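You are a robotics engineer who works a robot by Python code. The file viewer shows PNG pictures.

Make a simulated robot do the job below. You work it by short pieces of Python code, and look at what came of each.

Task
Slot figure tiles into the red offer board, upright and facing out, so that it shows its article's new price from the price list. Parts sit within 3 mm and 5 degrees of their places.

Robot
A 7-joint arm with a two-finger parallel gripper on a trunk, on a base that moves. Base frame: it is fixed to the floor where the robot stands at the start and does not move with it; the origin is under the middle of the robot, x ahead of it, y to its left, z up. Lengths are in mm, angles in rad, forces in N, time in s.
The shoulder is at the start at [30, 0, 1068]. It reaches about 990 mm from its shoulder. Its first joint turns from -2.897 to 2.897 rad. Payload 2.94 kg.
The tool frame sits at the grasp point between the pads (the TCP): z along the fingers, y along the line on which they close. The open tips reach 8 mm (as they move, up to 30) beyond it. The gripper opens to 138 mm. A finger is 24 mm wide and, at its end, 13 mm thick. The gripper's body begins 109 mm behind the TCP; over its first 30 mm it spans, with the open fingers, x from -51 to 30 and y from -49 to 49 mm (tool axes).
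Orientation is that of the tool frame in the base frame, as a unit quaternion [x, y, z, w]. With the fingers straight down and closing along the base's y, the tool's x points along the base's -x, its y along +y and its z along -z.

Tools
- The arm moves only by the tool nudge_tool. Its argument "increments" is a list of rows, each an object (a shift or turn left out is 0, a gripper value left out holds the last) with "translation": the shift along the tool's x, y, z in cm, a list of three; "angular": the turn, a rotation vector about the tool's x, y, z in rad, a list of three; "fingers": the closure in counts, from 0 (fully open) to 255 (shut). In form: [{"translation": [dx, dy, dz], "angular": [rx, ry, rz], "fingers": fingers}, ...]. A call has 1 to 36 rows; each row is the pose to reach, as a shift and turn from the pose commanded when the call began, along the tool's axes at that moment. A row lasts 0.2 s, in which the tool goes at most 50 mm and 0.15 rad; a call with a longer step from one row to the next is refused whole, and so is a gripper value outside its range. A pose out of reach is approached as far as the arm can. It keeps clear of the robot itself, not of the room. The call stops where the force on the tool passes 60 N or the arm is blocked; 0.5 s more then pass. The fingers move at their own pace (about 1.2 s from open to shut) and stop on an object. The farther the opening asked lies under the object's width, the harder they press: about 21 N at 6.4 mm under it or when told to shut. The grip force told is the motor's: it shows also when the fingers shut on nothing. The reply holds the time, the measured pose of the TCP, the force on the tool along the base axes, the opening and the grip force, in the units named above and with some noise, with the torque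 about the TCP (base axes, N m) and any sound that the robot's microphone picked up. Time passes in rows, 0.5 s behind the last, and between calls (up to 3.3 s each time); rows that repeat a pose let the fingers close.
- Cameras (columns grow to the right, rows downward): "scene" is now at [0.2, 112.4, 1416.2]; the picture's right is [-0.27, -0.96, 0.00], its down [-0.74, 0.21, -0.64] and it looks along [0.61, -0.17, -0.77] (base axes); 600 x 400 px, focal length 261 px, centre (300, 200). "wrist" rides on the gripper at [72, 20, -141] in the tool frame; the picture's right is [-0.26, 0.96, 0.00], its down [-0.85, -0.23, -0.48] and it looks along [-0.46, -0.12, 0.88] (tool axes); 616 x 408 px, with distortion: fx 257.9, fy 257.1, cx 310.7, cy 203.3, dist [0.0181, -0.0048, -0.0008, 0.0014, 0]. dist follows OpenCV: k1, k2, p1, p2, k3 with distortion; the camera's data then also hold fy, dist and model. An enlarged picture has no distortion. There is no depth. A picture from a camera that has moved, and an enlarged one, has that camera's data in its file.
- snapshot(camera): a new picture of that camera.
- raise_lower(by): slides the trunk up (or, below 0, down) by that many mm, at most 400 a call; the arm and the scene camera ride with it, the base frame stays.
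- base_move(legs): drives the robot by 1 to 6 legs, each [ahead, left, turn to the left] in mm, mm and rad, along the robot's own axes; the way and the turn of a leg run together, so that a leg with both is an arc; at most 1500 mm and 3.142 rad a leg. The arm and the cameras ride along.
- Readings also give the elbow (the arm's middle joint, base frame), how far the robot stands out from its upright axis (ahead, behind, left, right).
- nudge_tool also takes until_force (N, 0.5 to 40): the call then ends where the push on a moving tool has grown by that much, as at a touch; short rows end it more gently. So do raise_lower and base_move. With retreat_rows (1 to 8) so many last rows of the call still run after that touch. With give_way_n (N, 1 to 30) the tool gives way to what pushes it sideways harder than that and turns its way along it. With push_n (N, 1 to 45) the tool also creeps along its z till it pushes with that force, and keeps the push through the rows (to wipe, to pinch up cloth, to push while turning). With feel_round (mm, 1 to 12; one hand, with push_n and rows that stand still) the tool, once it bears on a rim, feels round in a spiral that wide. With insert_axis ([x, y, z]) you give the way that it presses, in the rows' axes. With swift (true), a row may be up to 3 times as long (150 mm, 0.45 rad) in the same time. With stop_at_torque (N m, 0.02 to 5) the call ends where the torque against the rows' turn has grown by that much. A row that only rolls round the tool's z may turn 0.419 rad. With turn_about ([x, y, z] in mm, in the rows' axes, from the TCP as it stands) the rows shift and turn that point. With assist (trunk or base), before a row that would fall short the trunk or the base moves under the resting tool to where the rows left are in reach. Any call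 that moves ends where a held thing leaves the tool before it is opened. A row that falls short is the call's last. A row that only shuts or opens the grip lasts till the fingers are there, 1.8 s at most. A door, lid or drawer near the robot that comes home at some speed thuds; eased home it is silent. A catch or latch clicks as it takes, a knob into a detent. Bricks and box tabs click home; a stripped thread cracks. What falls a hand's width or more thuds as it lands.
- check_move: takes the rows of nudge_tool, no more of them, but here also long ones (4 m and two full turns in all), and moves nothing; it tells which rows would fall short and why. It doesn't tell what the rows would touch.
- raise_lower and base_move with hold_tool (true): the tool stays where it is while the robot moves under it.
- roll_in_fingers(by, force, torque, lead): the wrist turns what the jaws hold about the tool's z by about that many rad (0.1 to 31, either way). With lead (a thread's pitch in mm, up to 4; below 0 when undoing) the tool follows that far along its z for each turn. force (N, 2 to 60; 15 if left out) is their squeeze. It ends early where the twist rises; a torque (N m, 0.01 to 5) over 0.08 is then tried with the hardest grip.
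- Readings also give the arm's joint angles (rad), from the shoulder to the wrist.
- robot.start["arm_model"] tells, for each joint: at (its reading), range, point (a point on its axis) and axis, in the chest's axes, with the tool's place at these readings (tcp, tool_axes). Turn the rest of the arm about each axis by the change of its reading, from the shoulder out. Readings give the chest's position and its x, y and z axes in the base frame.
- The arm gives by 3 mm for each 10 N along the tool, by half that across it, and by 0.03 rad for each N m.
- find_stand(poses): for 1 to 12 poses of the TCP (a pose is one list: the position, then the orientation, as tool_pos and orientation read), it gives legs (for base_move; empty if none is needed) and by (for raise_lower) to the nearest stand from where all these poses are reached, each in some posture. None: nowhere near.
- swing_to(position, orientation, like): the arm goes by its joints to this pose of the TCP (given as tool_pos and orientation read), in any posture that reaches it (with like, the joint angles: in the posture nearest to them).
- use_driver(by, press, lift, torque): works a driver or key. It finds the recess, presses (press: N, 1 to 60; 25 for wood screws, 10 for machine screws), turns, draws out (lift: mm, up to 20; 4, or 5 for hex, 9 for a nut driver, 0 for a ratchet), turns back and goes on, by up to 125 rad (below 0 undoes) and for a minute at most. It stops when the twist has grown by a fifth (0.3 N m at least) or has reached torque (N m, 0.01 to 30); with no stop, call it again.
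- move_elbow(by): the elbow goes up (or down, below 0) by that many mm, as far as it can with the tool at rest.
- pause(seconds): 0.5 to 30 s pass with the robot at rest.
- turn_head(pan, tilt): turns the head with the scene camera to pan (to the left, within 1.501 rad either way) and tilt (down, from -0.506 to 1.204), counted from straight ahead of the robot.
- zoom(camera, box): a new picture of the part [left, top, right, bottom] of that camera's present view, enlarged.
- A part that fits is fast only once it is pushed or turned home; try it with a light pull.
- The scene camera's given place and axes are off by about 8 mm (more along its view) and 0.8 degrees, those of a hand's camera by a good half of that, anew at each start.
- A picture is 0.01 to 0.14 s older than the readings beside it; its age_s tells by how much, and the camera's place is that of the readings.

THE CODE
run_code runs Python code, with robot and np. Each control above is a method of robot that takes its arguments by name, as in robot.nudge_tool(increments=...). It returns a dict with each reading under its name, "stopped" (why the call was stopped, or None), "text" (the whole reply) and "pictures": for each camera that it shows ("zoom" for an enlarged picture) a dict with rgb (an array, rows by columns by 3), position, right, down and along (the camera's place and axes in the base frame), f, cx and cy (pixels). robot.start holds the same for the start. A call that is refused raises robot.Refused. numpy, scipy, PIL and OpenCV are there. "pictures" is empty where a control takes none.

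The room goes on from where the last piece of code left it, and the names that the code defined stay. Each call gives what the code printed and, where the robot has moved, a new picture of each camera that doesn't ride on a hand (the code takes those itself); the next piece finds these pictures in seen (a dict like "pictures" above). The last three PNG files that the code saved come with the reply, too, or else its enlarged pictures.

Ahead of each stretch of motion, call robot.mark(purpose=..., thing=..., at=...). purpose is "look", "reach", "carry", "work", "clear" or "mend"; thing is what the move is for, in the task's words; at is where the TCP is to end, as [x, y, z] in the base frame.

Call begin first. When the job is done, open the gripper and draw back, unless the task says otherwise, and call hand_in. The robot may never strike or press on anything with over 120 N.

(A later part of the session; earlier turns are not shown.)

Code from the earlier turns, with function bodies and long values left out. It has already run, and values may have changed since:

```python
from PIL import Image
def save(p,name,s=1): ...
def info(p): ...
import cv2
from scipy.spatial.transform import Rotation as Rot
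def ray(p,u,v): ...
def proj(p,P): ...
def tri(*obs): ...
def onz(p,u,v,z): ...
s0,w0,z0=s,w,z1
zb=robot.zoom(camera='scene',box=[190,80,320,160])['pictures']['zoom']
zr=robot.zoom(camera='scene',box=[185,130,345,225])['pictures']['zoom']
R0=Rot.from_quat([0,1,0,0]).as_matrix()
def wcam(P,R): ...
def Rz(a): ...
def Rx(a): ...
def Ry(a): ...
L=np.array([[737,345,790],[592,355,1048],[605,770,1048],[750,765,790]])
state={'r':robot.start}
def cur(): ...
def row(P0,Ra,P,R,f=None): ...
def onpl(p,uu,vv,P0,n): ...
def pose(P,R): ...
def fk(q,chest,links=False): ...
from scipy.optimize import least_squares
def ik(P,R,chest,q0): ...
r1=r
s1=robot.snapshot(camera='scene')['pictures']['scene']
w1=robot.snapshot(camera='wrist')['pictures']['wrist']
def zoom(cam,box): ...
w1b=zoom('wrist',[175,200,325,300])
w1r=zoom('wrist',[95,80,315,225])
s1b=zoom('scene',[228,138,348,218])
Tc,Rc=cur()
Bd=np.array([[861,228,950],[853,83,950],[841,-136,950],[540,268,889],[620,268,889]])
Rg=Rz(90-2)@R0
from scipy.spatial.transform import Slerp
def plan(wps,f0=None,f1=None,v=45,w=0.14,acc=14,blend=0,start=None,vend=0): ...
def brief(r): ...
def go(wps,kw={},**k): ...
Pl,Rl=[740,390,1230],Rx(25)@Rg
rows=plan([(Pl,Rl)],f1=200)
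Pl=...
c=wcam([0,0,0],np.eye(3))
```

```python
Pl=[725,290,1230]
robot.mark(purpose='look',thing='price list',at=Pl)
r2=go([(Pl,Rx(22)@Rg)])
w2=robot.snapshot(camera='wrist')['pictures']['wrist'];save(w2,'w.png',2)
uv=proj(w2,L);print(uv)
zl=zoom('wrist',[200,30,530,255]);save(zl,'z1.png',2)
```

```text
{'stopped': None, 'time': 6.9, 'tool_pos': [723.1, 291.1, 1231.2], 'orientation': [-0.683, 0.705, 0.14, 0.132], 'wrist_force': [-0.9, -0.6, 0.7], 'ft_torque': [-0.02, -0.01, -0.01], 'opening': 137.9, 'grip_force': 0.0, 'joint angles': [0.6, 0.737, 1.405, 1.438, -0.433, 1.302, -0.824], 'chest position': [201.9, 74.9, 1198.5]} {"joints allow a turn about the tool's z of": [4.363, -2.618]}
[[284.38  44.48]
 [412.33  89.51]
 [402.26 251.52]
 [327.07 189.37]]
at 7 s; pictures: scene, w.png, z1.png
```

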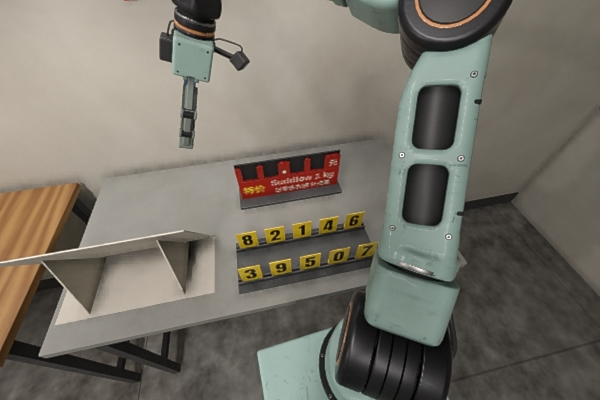

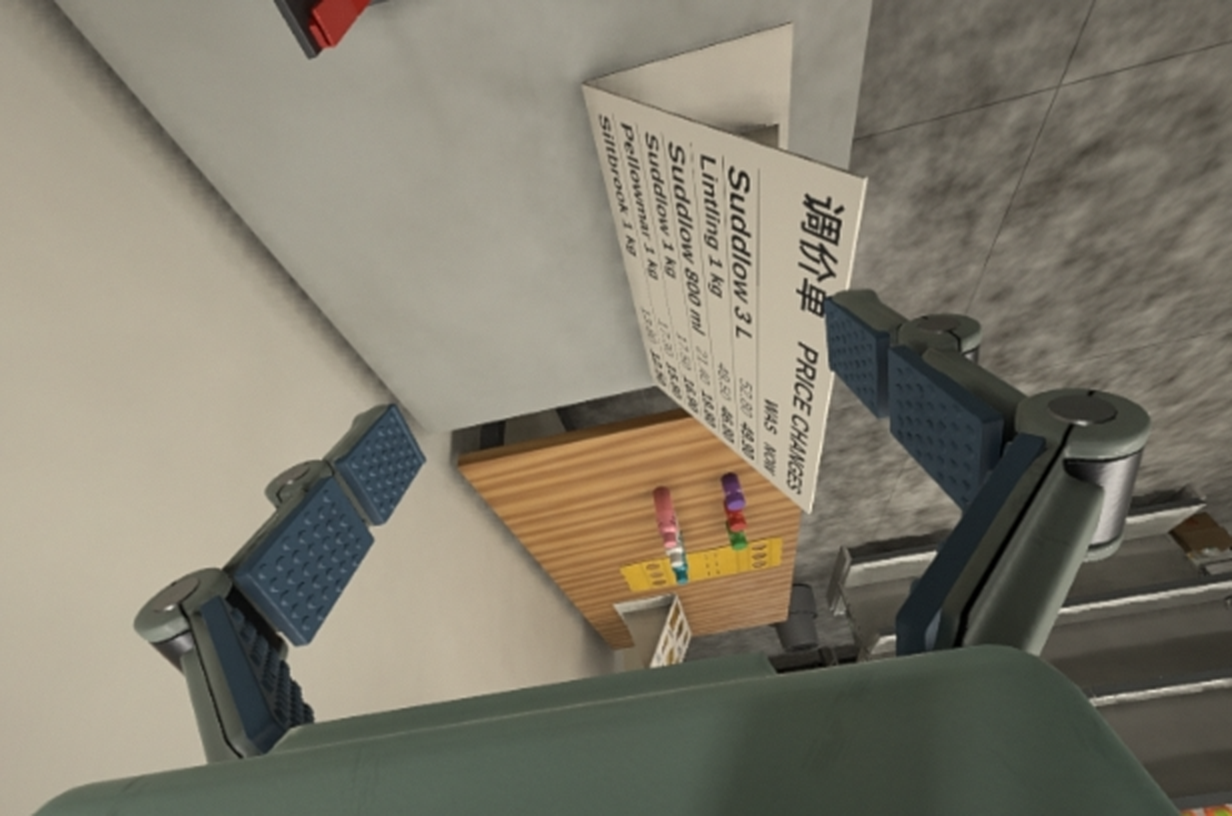

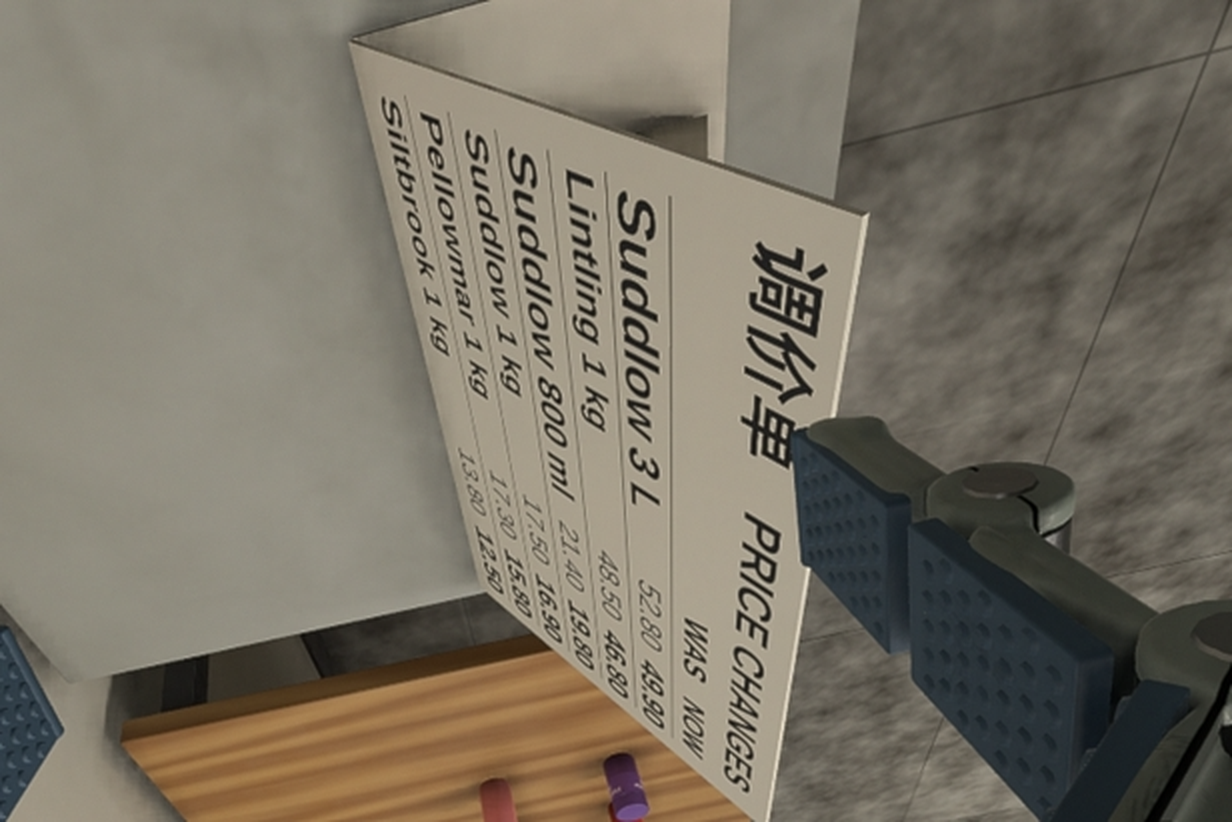

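```python
src=np.float32([[864,216],[766,824],[487,593],[351,42]])/2
H=cv2.getPerspectiveTransform(src,np.float32([[0,0],[1050,0],[1050,750],[0,750]]))
Image.fromarray(cv2.warpPerspective(zl['rgb'].astype('uint8'),H,(1050,750),flags=cv2.INTER_CUBIC)).save('z1.png')
zl2=zoom('wrist',[295,150,400,220])
K=lambda p:np.array([[p['f'],0,p['cx']],[0,p['f'],p['cy']],[0,0,1]])
Image.fromarray(cv2.warpPerspective(zl2['rgb'].astype('uint8'),H@K(zl)@np.linalg.inv(K(zl2)),(1050,750),flags=cv2.INTER_CUBIC)).save('z2.png')
w2b=zoom('wrist',[110,0,213,68]);save(w2b,'z3.png',2)
s2=robot.snapshot(camera='scene')['pictures']['scene']
s2b=zoom('scene',[228,138,348,218]);s2r=zoom('scene',[230,200,385,303]);s2g=zoom('scene',[140,90,240,157])
```

```text
at 7 s; pictures: z1.png, z2.png, z3.png
```

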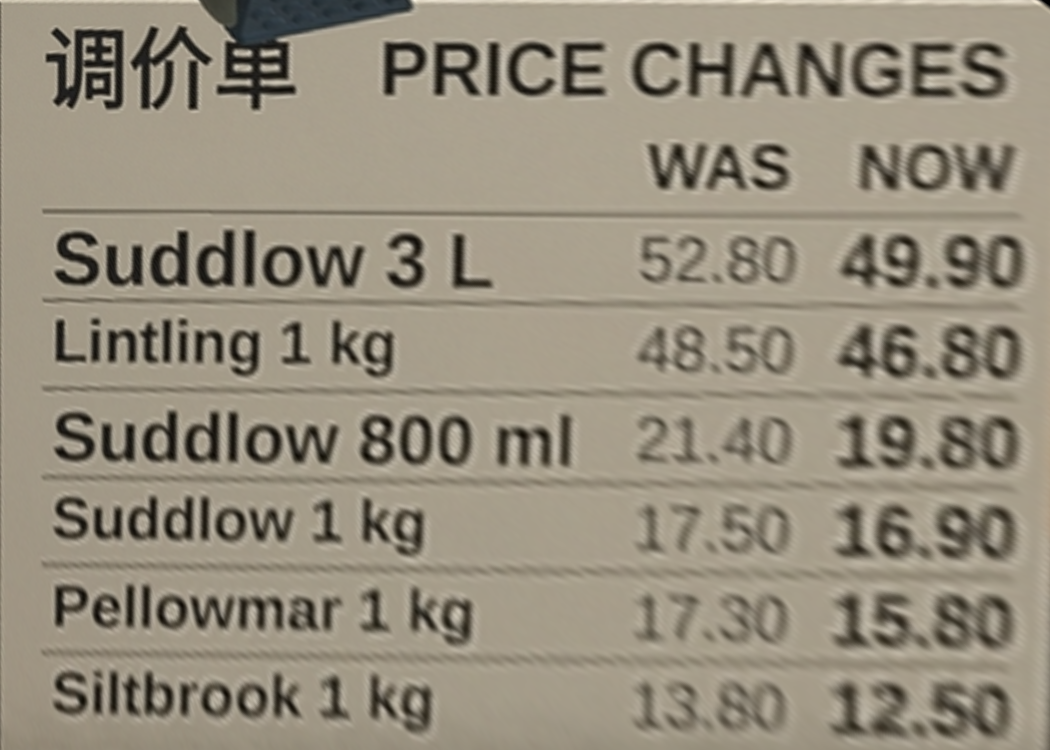

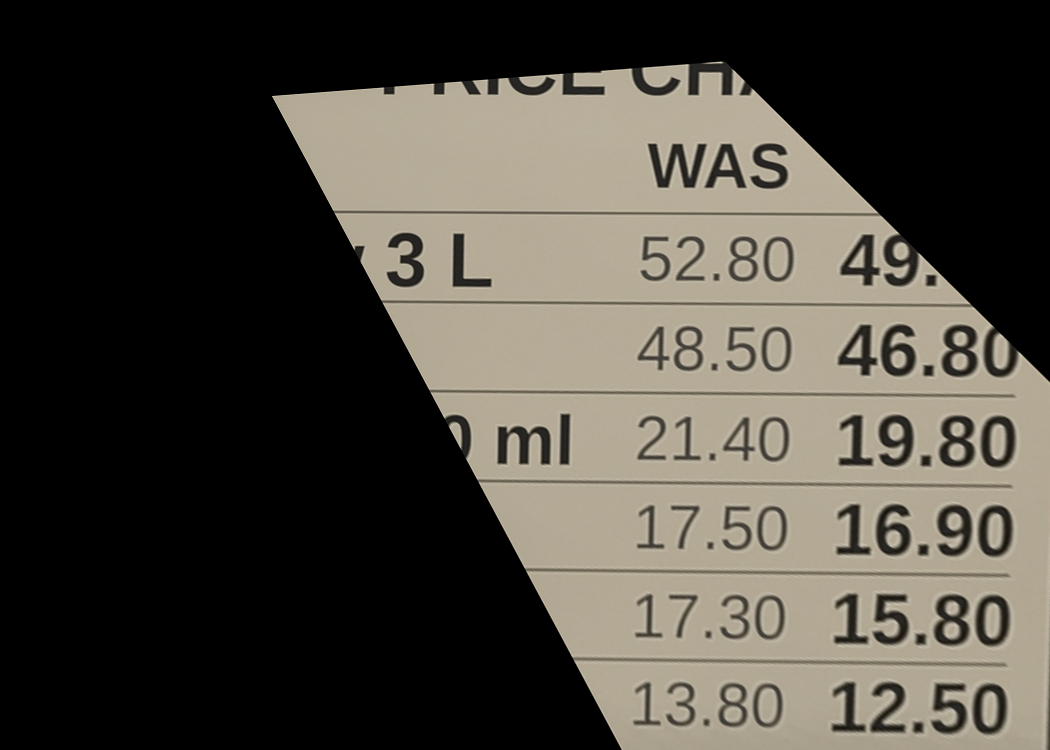

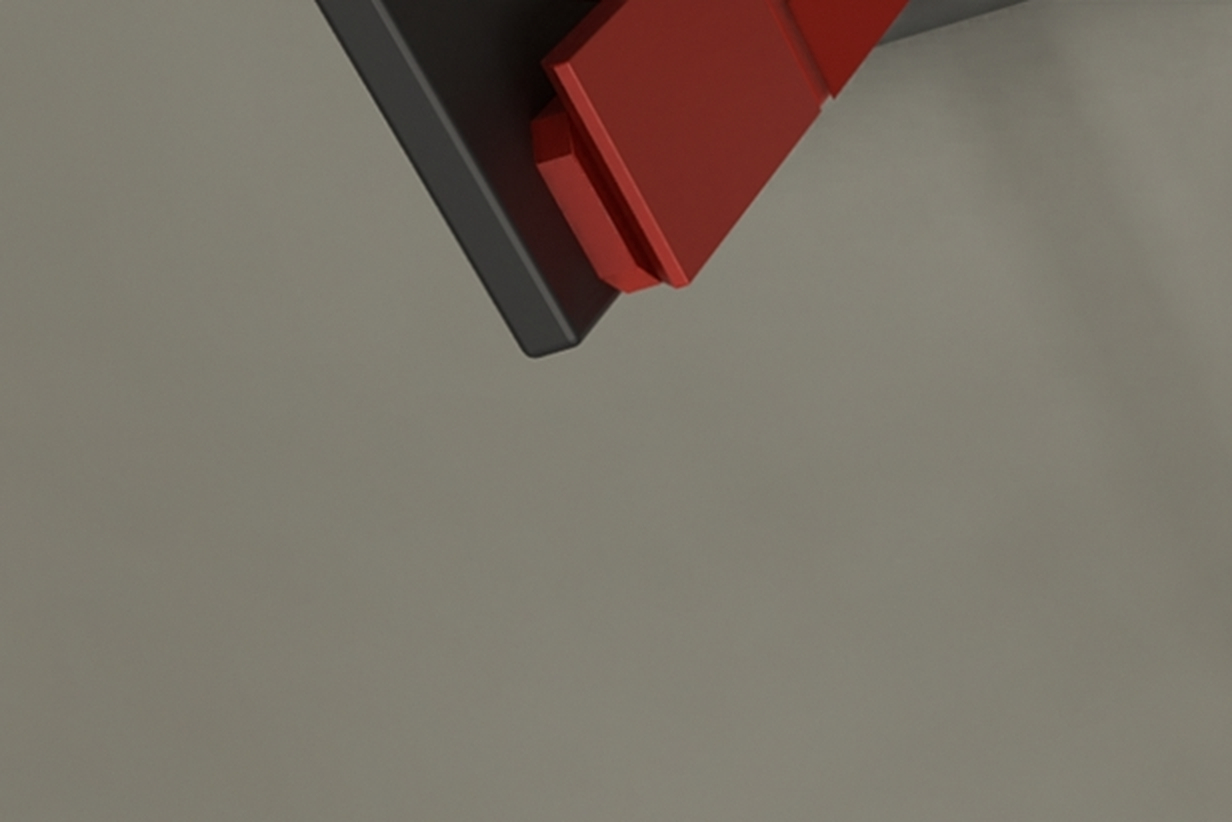

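```python
save(s2r,'z1.png',2);save(w1r,'z2.png',2);save(s2g,'z3.png',2)
for p,r in ((w0,robot.start),(w1,r1),(w2,r2),(zl,r2),(zl2,r2),(w2b,r2)):
    R=Rot.from_quat(r['orientation']).as_matrix()
    print(R.T@(p['position']-np.array(r['tool_pos'])),p['position'],np.round(R.T@np.stack([p['right'],p['down'],p['along']],1),4).tolist())
print(robot.snapshot(camera='wrist')['text'])
```

```text
[  74.2   22.  -141.1] [ 254.5  271.2 1295.2] [[-0.2621, -0.8486, -0.4596], [0.965, -0.2308, -0.1242], [-0.0006, -0.4761, 0.8794]]
[  73.12   19.37 -142.59] [ 459.3  344.7 1424. ] [[-0.2622, -0.8497, -0.4574], [0.965, -0.231, -0.124], [-0.0003, -0.4739, 0.8805]]
[  72.14   20.28 -143.05] [ 701.2  170.9 1336.8] [[-0.2616, -0.8498, -0.4577], [0.9652, -0.2298, -0.1248], [0.0009, -0.4744, 0.8802]]
[  72.14   20.28 -143.05] [ 701.2  170.9 1336.8] [[-0.2616, -0.8498, -0.4577], [0.9652, -0.2298, -0.1248], [0.0009, -0.4744, 0.8802]]
[  72.14   20.28 -143.05] [ 701.2  170.9 1336.8] [[-0.2616, -0.8498, -0.4577], [0.9652, -0.2298, -0.1248], [0.0009, -0.4744, 0.8802]]
[  72.14   20.28 -143.05] [ 701.2  170.9 1336.8] [[-0.2616, -0.8498, -0.4577], [0.9652, -0.2298, -0.1248], [0.0009, -0.4744, 0.8802]]
taken
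at 7 s; pictures: z1.png, z2.png, z3.png
```

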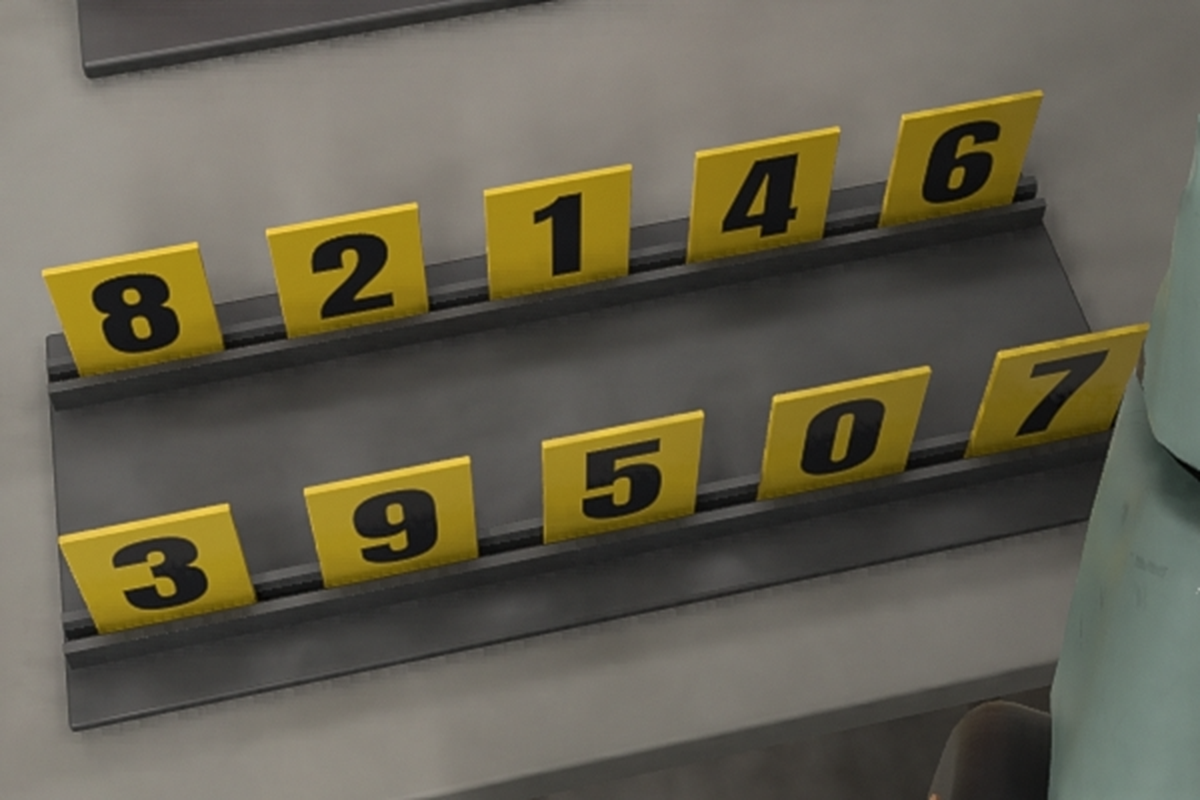

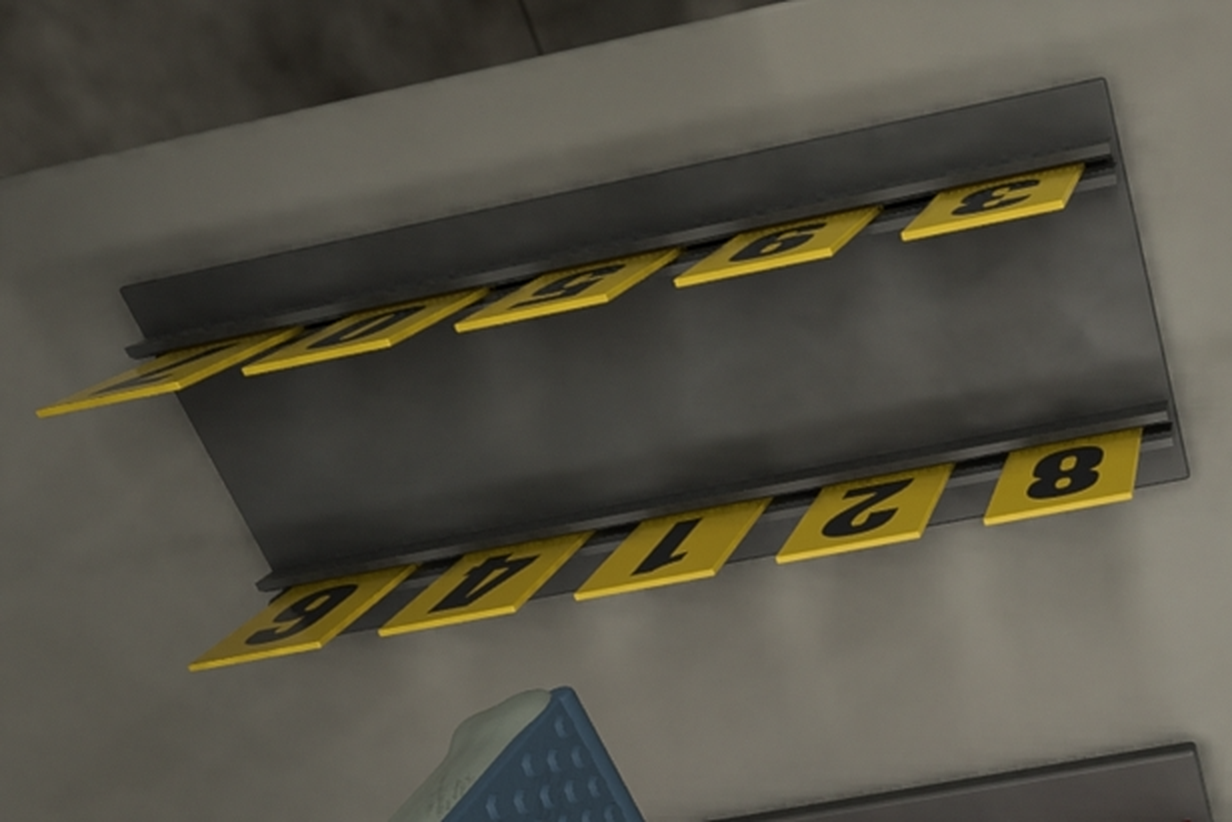

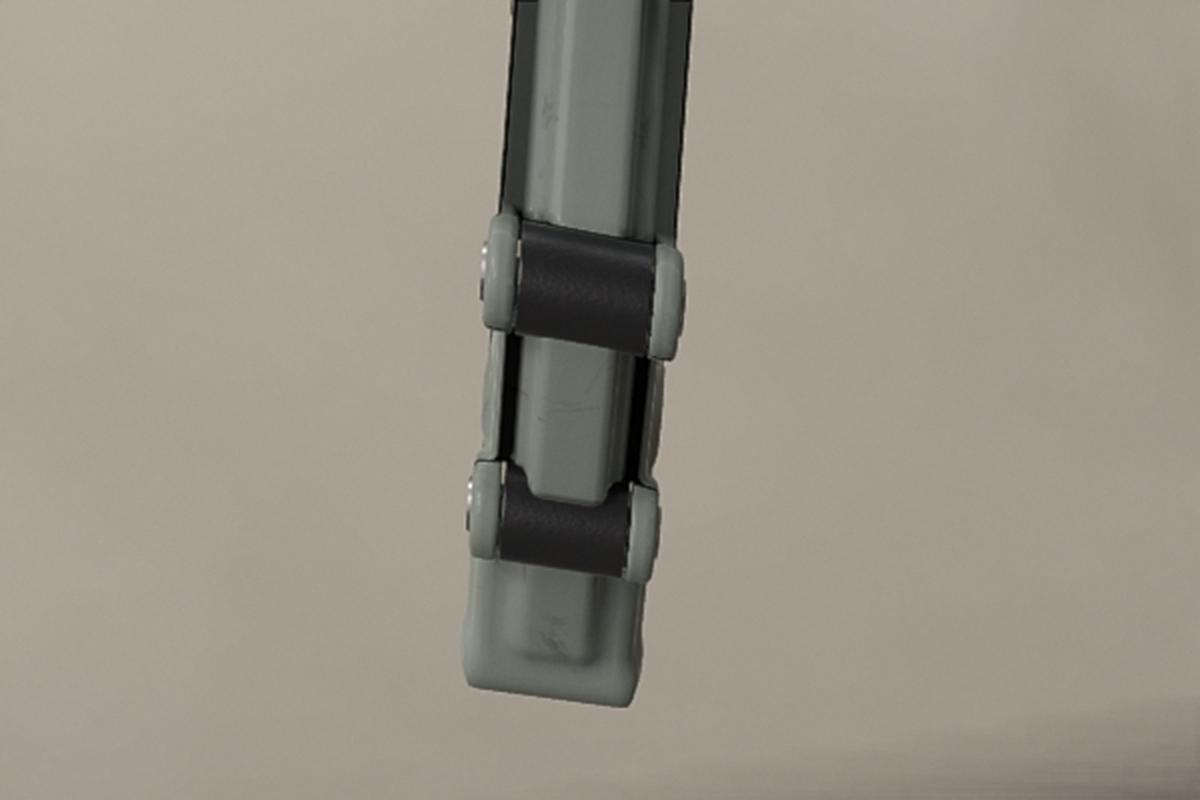

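```python
OBS=[]
def add(p,cam,d,s=2):
    for k,(u,v) in d.items(): OBS.append((p,cam,k,u/s,v/s))
def D(t):
    import re
    return {m[0]:(float(m[1]),float(m[2])) for m in re.findall(r'(\w+) ?\(([\d.]+), ?([\d.]+)\)',t)}
add(s2r,'s',D('8L (43,272), 8R(197,245), 2L(267,231), 2R(416,205), 1L(485,193), 1R(632,167), 4L(695,154), 4R(839,129), 6L(902,117), 6R(1042,92), 3L(60,539), 3R(228,507), 9L(305,490), 9R(470,459), 5L(542,443), 5R(703,413), 0L(773,398), 0R(930,369), 7L(998,354)'))
add(zr,'s',D('8L(64,280), 8R(214,260), 2L(282,250), 2R(428,230), 1L(493,219), 1R(636,200), 4L(699,190), 4R(838,171), 6L(901,161), 6R(1037,142), 3L(49,481), 3R(213,456), 9L(286,444), 9R(446,420), 5L(518,408), 5R(674,384), 0L(744,373), 0R(896,350), 7L(962,340), 7R(1111,318)'))
add(w1r,'w',D('3L(1064,205), 3R(902,237), 9L(833,250), 9R(676,283), 5L(608,298), 5R(456,328), 0L(389,344), 0R(243,372), 7L(178,386), 7R(38,413), 8L(1132,496), 8R(985,521), 2L(920,534), 2R(777,559), 1L(714,572), 1R(575,596), 4L(514,609), 4R(379,633), 6L(319,644), 6R(190,667)'))
add(zb,'s',D('TL(61,260), h(112,253), g(264,236), f(317,229), e(465,212), d(567,201), c(711,184), b(764,178), a(904,160), TR(1047,145) dot(533,307)'))
add(s1b,'s',D('TL(67,321), h(122,314), g(287,289), f(344,281), e(504,256), d(614,240), c(768,217), b(826,209), a(977,187), TR(1133,164); dot (566,338)'))
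add(w1b,'w',D('TL(1083,494), h(1015,504), g(838,531), f(771,541), e(601,566), d(475,584), c(307,609), b(244,618); dot (566,480)'))
add(w2b,'w',D('TL(690,284) h(566,62)'))
add(w2,'w',D('sNR(792,22) sFR(584,83) sTR(866,177)'))
add(w1,'w',D('sNR(649,194) sFR(674,351) sTR(672,296) sNL(1055,106)'))
add(w0,'w',D('sNR(767,384) sTR(867,619) sNL(1207,312)'))
add(s1,'s',D('sNR(429,585) sTR(367,461) sNL(109,650)'))
add(s0,'s',D('sNR(347,433) sTR(259,267) sNL(25,485)'))
CAL={'s':np.zeros(6),'w':np.zeros(6)}
def fix(p,cam,c=None):
    c=CAL[cam] if c is None else c
    M=np.stack([p['right'],p['down'],p['along']],1);M2=M@Rot.from_rotvec(c[3:]).as_matrix()
    q=dict(p);q.update(position=p['position']+M@c[:3],right=M2[:,0],down=M2[:,1],along=M2[:,2]);return q
def BA(extra=None,verbose=True):
    names=sorted({o[2] for o in OBS});names=[n for n in names if sum(o[2]==n for o in OBS)>1]
    X0=np.array([tri(*[(o[0],o[3],o[4]) for o in OBS if o[2]==n])[0] for n in names])
    groups={}
    for o in OBS:
        if o[2] in names: groups.setdefault(id(o[0]),[]).append(o)
    def f(x,rep=False):
        c={'s':x[:6],'w':x[6:12]};X=x[12:].reshape(-1,3);res=[]
        for g in groups.values():
            e=proj(fix(g[0][0],g[0][1],c[g[0][1]]),X[[names.index(o[2]) for o in g]])-np.array([o[3:] for o in g])
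            dist=np.linalg.norm(X[[names.index(o[2]) for o in g]]-g[0][0]['position'],axis=1)[:,None]
            sig=np.hypot(0.5,0.25*g[0][0]['f']/dist)
            if rep: print(g[0][1],g[0][0]['position'],round(g[0][0]['f']),'rms px',np.sqrt((e**2).mean()).round(2),'mean',e.mean(0),'worst',g[int(np.abs(e).max(1).argmax())][2],np.abs(e).max().round(1))
            res.append((e/sig).ravel())
        res+=[x[:3]/[6,6,10],x[3:6]/0.01,x[6:9]/[3.5,3.5,6],x[9:12]/0.006]
        if extra: res.append(extra(c,dict(zip(names,X))))
        return np.concatenate(res)
    s=least_squares(f,np.r_[np.zeros(12),X0.ravel()],x_scale='jac',loss='soft_l1',f_scale=2)
    f(s.x,verbose);CAL['s']=s.x[:6];CAL['w']=s.x[6:12]
    sd=np.sqrt(np.diag(np.linalg.inv(s.jac.T@s.jac)))
    k=np.array([1,1,1,57.3,57.3,57.3])
    print('scene',CAL['s']*k,sd[:6]*k);print('wrist',CAL['w']*k,sd[6:12]*k);print('pt sd',sd[12:].reshape(-1,3).mean(0))
    return dict(zip(names,s.x[12:].reshape(-1,3)))
PT=BA()
def tiles():
    for t in '8214639507':
        a,b=PT[t+'L'],PT[t+'R'];print(t,(a+b)/2,np.linalg.norm(a-b).round(2),np.degrees(np.arctan2(-(a-b)[0],(a-b)[1])).round(2))
    for k in 'TL h g f e d c b a TR dot'.split():print(k,PT[k])
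tiles()
for i in range(3):print(robot.snapshot(camera='wrist')['pictures']['wrist']['position'])
```

```text
s [ 202.3  187.7 1546.5] 1011 rms px 0.28 mean [-0.01 -0.03] worst 9L 0.6
s [   0.2  112.4 1416.2] 979 rms px 0.19 mean [ 0.03 -0.  ] worst 9R 0.5
w [ 459.3  344.7 1424. ] 727 rms px 0.25 mean [ 0.02 -0.03] worst 6R 0.6
s [   0.2  112.4 1416.2] 1205 rms px 0.26 mean [-0.1   0.01] worst TL 0.6
s [ 204.5  188.5 1546.4] 1306 rms px 0.35 mean [0.1  0.06] worst TL 0.7
w [ 459.3  344.7 1424. ] 1058 rms px 0.45 mean [0.07 0.11] worst h 1.2
w [ 701.2  170.9 1336.8] 1558 rms px 0.42 mean [ 0.08 -0.21] worst h 0.6
w [ 701.2  170.9 1336.8] 258 rms px 0.16 mean [-0.08  0.2 ] worst sTR 0.2
w [ 459.3  344.7 1424. ] 258 rms px 0.28 mean [ 0.14 -0.24] worst sNR 0.5
w [ 254.5  271.2 1295.2] 258 rms px 0.72 mean [-0.92  0.19] worst sNR 1.2
s [ 204.5  188.5 1546.4] 261 rms px 0.28 mean [ 0.26 -0.16] worst sNL 0.5
s [   0.2  112.4 1416.2] 261 rms px 0.6 mean [-0.75  0.13] worst sNR 1.2
scene [-0.91  3.1  -5.69  0.1  -0.28  0.39] [1.91 3.18 2.67 0.12 0.18 0.03]
wrist [ 6.77  1.2  -1.65 -0.32 -0.44 -0.31] [1.33 2.57 2.97 0.11 0.18 0.05]
pt sd [1.31 1.13 4.12]
8 [642.41 235.45 896.77] 58.42 -4.84
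2 [636.3  150.58 897.01] 58.26 -4.85
1 [629.89  65.77 897.74] 58.58 -4.61
4 [623.89 -18.62 898.41] 58.57 -4.52
6 [ 617.8  -103.46  898.69] 58.73 -3.79
3 [532.9  243.12 896.45] 58.47 -4.84
9 [526.56 158.47 897.28] 58.69 -4.27
5 [520.64  73.67 897.81] 58.64 -4.7
0 [514.58 -11.3  898.19] 58.6 -4.65
7 [508.21 -95.73 898.53] 58.75 -4.37
TL [847.59 231.03 961.03]
h [846.11 212.57 961.58]
g [842.72 159.64 961.3 ]
f [839.84 140.74 962.76]
e [838.21  88.07 961.22]
d [833.83  51.13 962.63]
c [830.71  -1.35 962.34]
b [829.12 -21.01 962.42]
a [824.31 -72.86 963.67]
TR [ 820.86 -127.43  963.17]
dot [832.97  69.99 923.56]
[ 701.2  170.9 1336.8]
[ 701.2  170.9 1336.8]
[ 701.2  170.9 1336.8]
at 7 s; pictures: none, as the robot has not moved
```

```python
Rg=Rz(90-4.15)@R0
Pp=[630,66,985]
robot.mark(purpose='reach',thing='figure tile 1',at=Pp)
rows=plan([(Pp,Rg)],f0=0,f1=200);print(robot.check_move(increments=rows)['text'])
r3=go([(Pp,Rg)],f0=0,f1=200)
w3=robot.snapshot(camera='wrist')['pictures']['wrist'];save(w3,'w.png',2)
s3r=zoom('scene',[225,150,385,290]);save(s3r,'z1.png',2)
```

```text
every row is in reach
{'stopped': None, 'time': 9.5, 'tool_pos': [630.0, 64.4, 984.7], 'orientation': [-0.679, 0.734, -0.001, 0.002], 'wrist_force': [0.0, 0.5, 0.5], 'ft_torque': [0.01, 0.02, -0.03], 'opening': 29.7, 'grip_force': 0.1, 'joint angles': [0.939, 0.688, 1.121, 2.142, -0.848, 0.859, -0.784], 'chest position': [202.9, 76.0, 1198.7]} {"joints allow a turn about the tool's z of": [5.411, -2.443]}
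at 9 s; pictures: scene, w.png, z1.png
```

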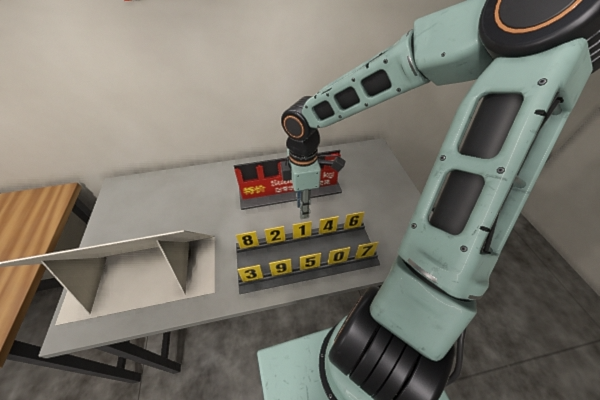

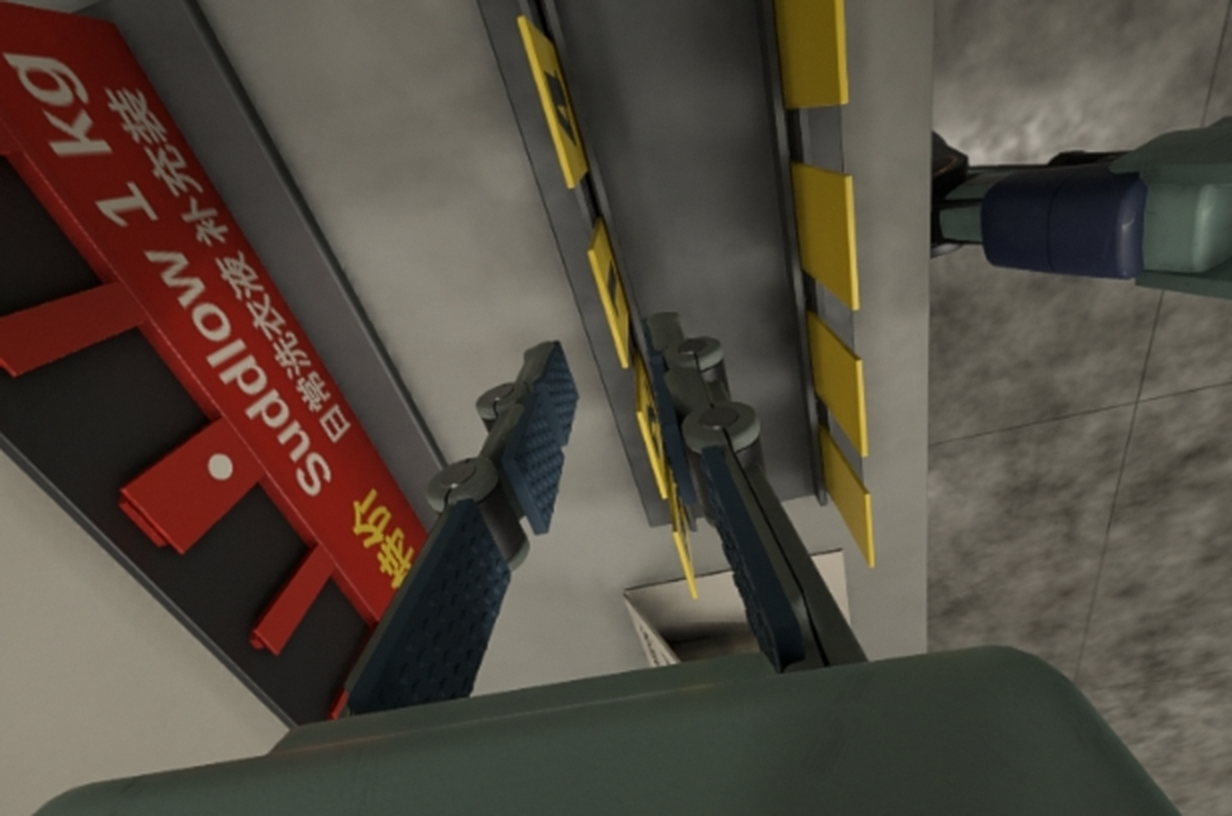

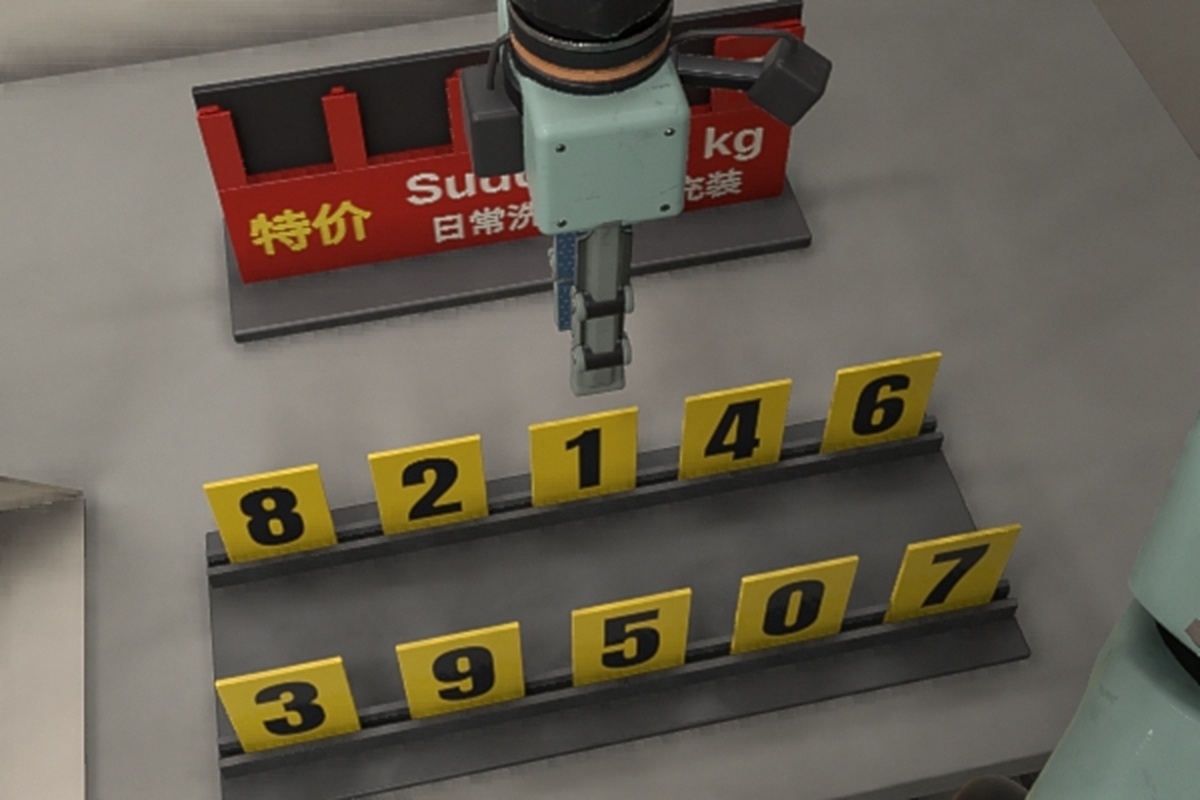

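```python
w3r=zoom('wrist',[225,0,465,160]);save(w3r,'z1.png',2)
w3q=zoom('wrist',[225,145,465,305]);save(w3q,'z2.png',2)
w3b=zoom('wrist',[0,175,240,335]);save(w3b,'z3.png',2)
for p in (w3r,w3q,w3b):
    print({k:(2*proj(fix(p,'w'),v)[0]).round().tolist() for k,v in PT.items() if 0<proj(fix(p,'w'),v)[0,0]<616 and 0<proj(fix(p,'w'),v)[0,1]<411})
```

```text
{'0L': [1014.0, 245.0], '1R': [360.0, 625.0], '4L': [309.0, 464.0], '4R': [178.0, 20.0], '5L': [1045.0, 785.0], '5R': [1030.0, 435.0]}
{'1L': [450.0, 190.0], '2L': [550.0, 529.0], '2R': [487.0, 307.0], '3L': [1079.0, 705.0], '3R': [1073.0, 520.0], '5L': [1042.0, 43.0], '8L': [629.0, 789.0], '8R': [580.0, 618.0], '9L': [1066.0, 423.0], '9R': [1053.0, 174.0], 'sFR': [449.0, 784.0], 'sNR': [1004.0, 663.0]}
{'c': [21.0, 62.0], 'd': [294.0, 353.0], 'dot': [552.0, 299.0], 'e': [448.0, 516.0], 'f': [636.0, 719.0], 'g': [692.0, 776.0]}
at 9 s; pictures: z1.png, z2.png, z3.png
```

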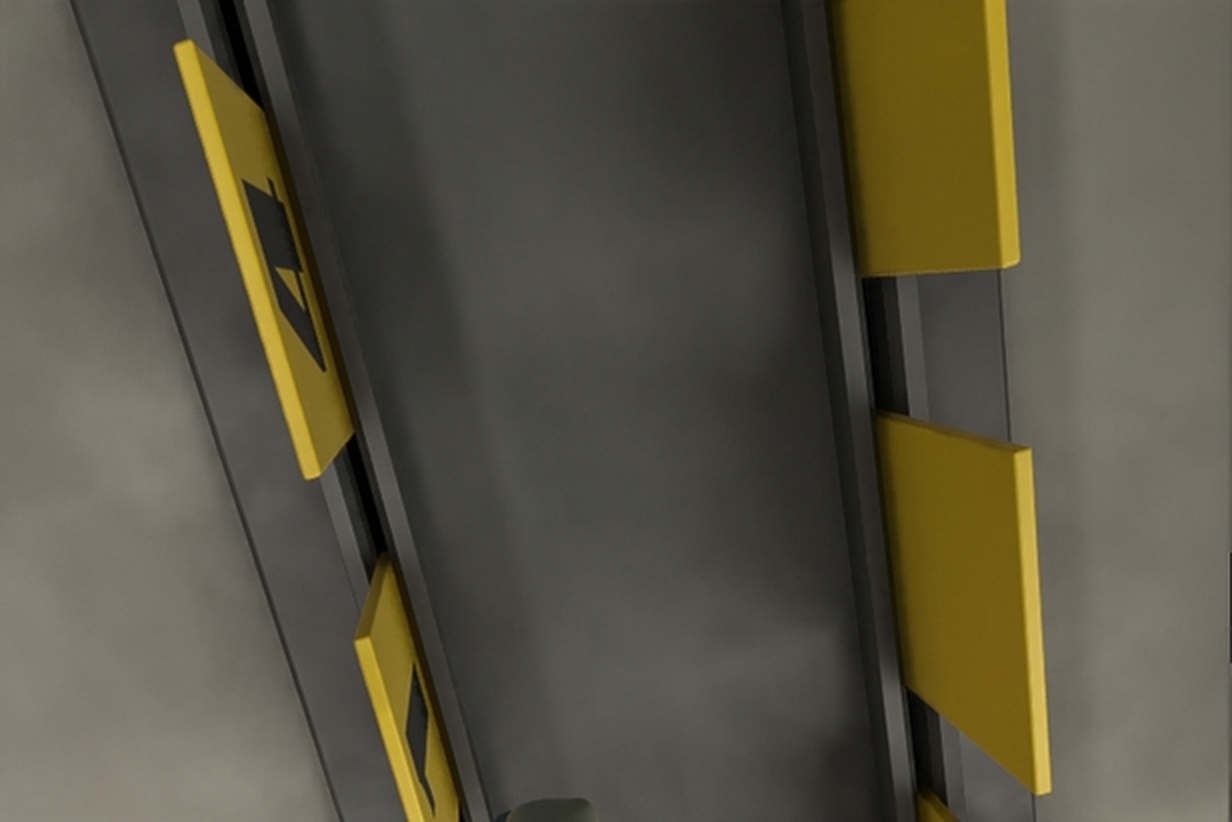

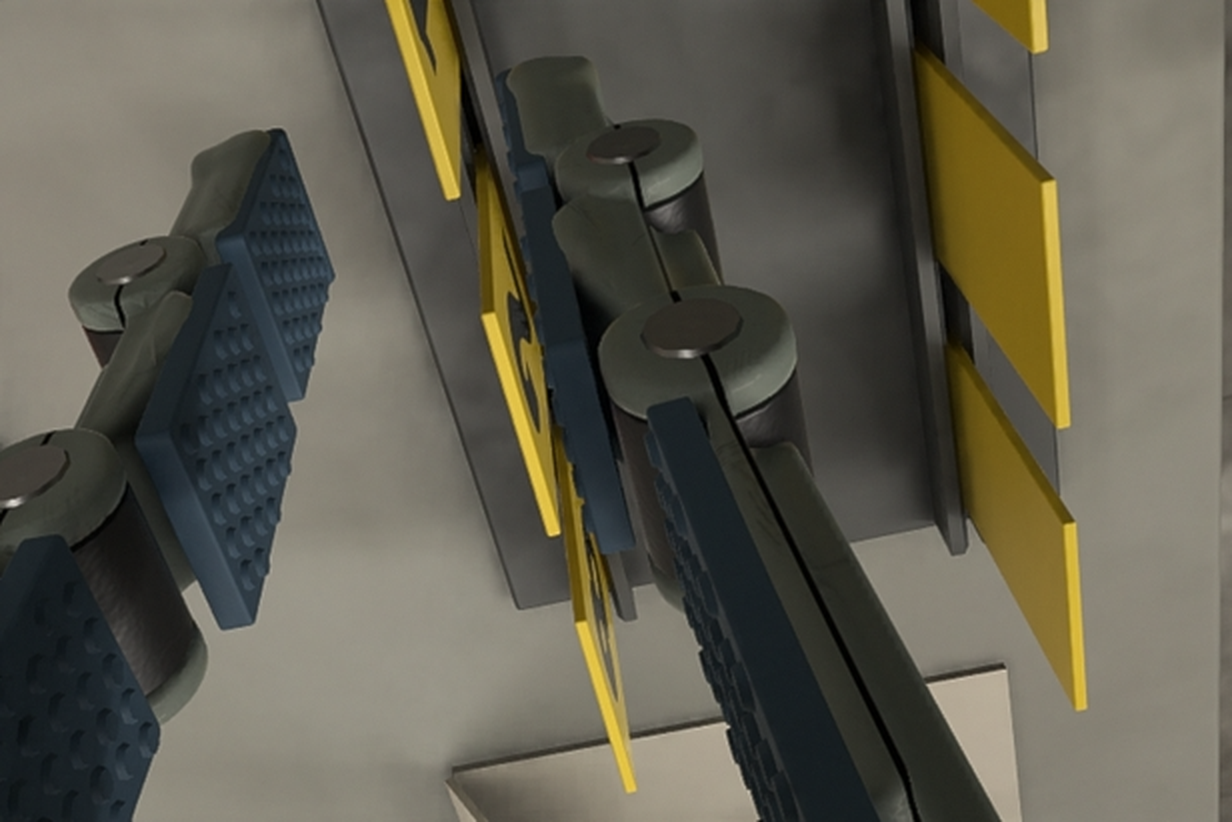

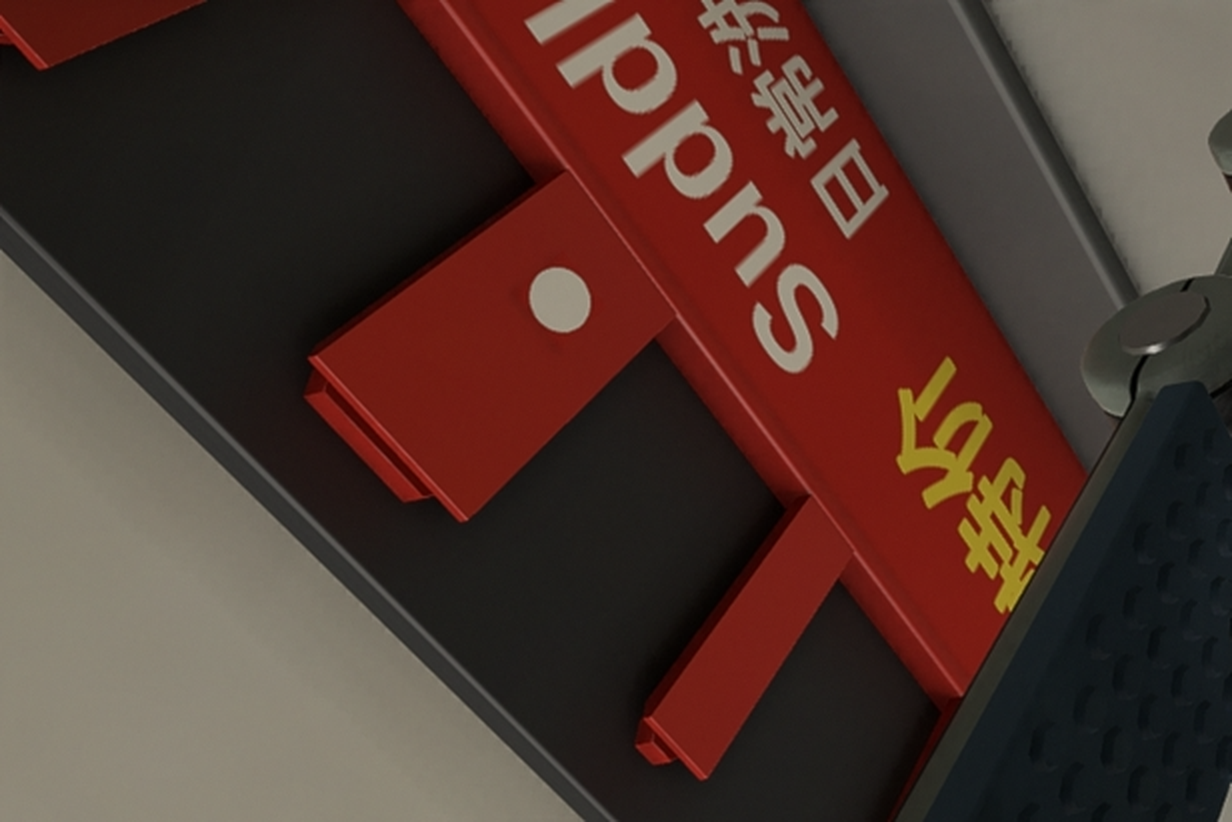

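```python
add(w3r,'w',D('4R(183,42) 4L(311,479) 1R(363,639) 0L(1010,266) 5R(1023,449) 5L(1043,795)'))
add(w3q,'w',D('1L(452,198) 2R(488,315) 2L(553,536) 8R(582,622) 8L(631,792) 9R(1049,181) 9L(1064,428) 3R(1070,523) 3L(1081,710) sNR(1004,666) sFR(447,781)'))
add(w3b,'w',D('c(46,68) d(315,355) e(469,518) f(650,715) g(708,777) dot(560,300) d0(568,172) e0(677,316) f0(808,496) g0(854,553)'))
add(w1b,'w',D('d0(522,450) e0(637,433) f0(797,407) g0(858,398) h0(1023,371) c0(364,475) b0(304,485)'))
add(s1b,'s',D('h0(156,442) g0(309,418) f0(364,410) e0(517,386) d0(622,370) c0(768,348) b0(823,339) a0(967,317)'))
FT=[(w3q,284,130,1,-1,0),(w3q,336,278,-1,-1,0),(w3q,498,74,1,1,0),(zl,793,431,1,1,1),(zl,802,562,-1,1,1),(zl,8,627,1,-1,1),(zl,64,730,-1,-1,1),(w1b,185,14,1,-1,1),(w1b,314,243,-1,-1,1)]
camT=np.array([72.3,19.6,-141.3]);camR=np.array([[-0.2618,-0.8497,-0.4577],[0.9651,-0.2305,-0.1242],[0,-0.4743,0.8804]])
def intool(p,c=None):
    q=dict(p);q.update(position=camT,right=camR[:,0],down=camR[:,1],along=camR[:,2]);return fix(q,'w',c)
PT=BA();tiles()
for k in 'h0 g0 f0 e0 d0 c0 b0'.split():print(k,PT[k])
for p,u_,v_,sx,sy,o in FT: print(sx,sy,o,onz(intool(p),u_/2,v_/2,8 if o else 28))
```

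```text
s [ 202.3  187.7 1546.5] 1011 rms px 0.27 mean [-0.12 -0.02] worst 1R 0.6
s [   0.2  112.4 1416.2] 979 rms px 0.27 mean [0.12 0.02] worst 9R 0.7
w [ 459.3  344.7 1424. ] 727 rms px 0.32 mean [0.03 0.09] worst 6R 0.7
s [   0.2  112.4 1416.2] 1205 rms px 0.35 mean [-0.02  0.12] worst e 0.8
s [ 204.5  188.5 1546.4] 1306 rms px 0.54 mean [ 0.06 -0.09] worst b0 1.2
w [ 459.3  344.7 1424. ] 1058 rms px 0.53 mean [ 0.07 -0.18] worst f 1.2
w [ 701.2  170.9 1336.8] 1558 rms px 0.43 mean [ 0.12 -0.16] worst h 0.7
w [ 701.2  170.9 1336.8] 258 rms px 0.5 mean [-0.54  0.33] worst sFR 0.8
w [ 459.3  344.7 1424. ] 258 rms px 0.27 mean [-0.2  -0.26] worst sFR 0.4
w [ 254.5  271.2 1295.2] 258 rms px 0.95 mean [-1.24  0.04] worst sNR 1.9
s [ 204.5  188.5 1546.4] 261 rms px 0.31 mean [ 0.12 -0.13] worst sNR 0.6
s [   0.2  112.4 1416.2] 261 rms px 0.78 mean [-1.02  0.03] worst sNL 1.1
w [ 602.6   -4.8 1125.5] 666 rms px 0.32 mean [ 0.29 -0.16] worst 1R 0.7
w [ 602.6   -4.8 1125.5] 662 rms px 0.24 mean [0.04 0.03] worst 2L 0.5
w [ 602.6   -4.8 1125.5] 662 rms px 0.63 mean [-0.2  0.1] worst g 1.6
scene [-1.78  8.11 -0.15 -0.04 -0.31  0.35] [1.29 1.36 0.69 0.07 0.1  0.03]
wrist [ 7.38 -2.23  4.19 -0.08 -0.32 -0.34] [0.9  0.62 0.75 0.05 0.1  0.04]
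pt sd [0.74 0.51 1.16]
8 [640.97 237.34 887.83] 58.44 -4.56
2 [635.09 152.51 888.13] 58.34 -4.38
1 [628.96  67.56 888.51] 58.47 -4.5
4 [623.25 -17.19 888.78] 58.91 -4.39
6 [ 616.76 -101.77  889.5 ] 58.77 -3.72
3 [531.27 244.84 887.93] 58.49 -4.3
9 [525.21 160.11 888.4 ] 58.74 -4.14
5 [519.41  75.24 888.9 ] 58.88 -4.35
0 [513.31  -9.59 889.5 ] 58.66 -4.71
7 [506.97 -94.02 889.84] 58.66 -4.32
TL [847.22 233.1  951.15]
h [845.85 214.52 951.6 ]
g [840.96 161.89 952.09]
f [839.12 142.71 952.58]
e [836.71  90.31 951.72]
d [832.93  53.12 952.88]
c [830.36   0.33 952.47]
b [828.6  -19.24 952.58]
a [823.52 -71.08 954.04]
TR [ 820.06 -125.65  953.55]
dot [833.21  71.52 913.12]
h0 [842.66 214.35 893.7 ]
g0 [839.96 161.68 893.22]
f0 [838.36 142.35 893.87]
e0 [834.71  89.85 893.77]
d0 [830.84  52.93 895.35]
c0 [825.86   1.38 896.83]
b0 [823.96 -18.16 897.85]
1 -1 0 [ 14.69 -11.31  28.  ]
-1 -1 0 [ -8.18 -11.2   28.  ]
1 1 0 [14.91 17.91 28.  ]
1 1 1 [14.56 70.31  8.  ]
-1 1 1 [-8.39 69.98  8.  ]
1 -1 1 [ 14.31 -64.03   8.  ]
-1 -1 1 [ -8.04 -63.94   8.  ]
1 -1 1 [ 14.66 -64.01   8.  ]
-1 -1 1 [ -7.6  -63.56   8.  ]
at 9 s; pictures: none, as the robot has not moved
```

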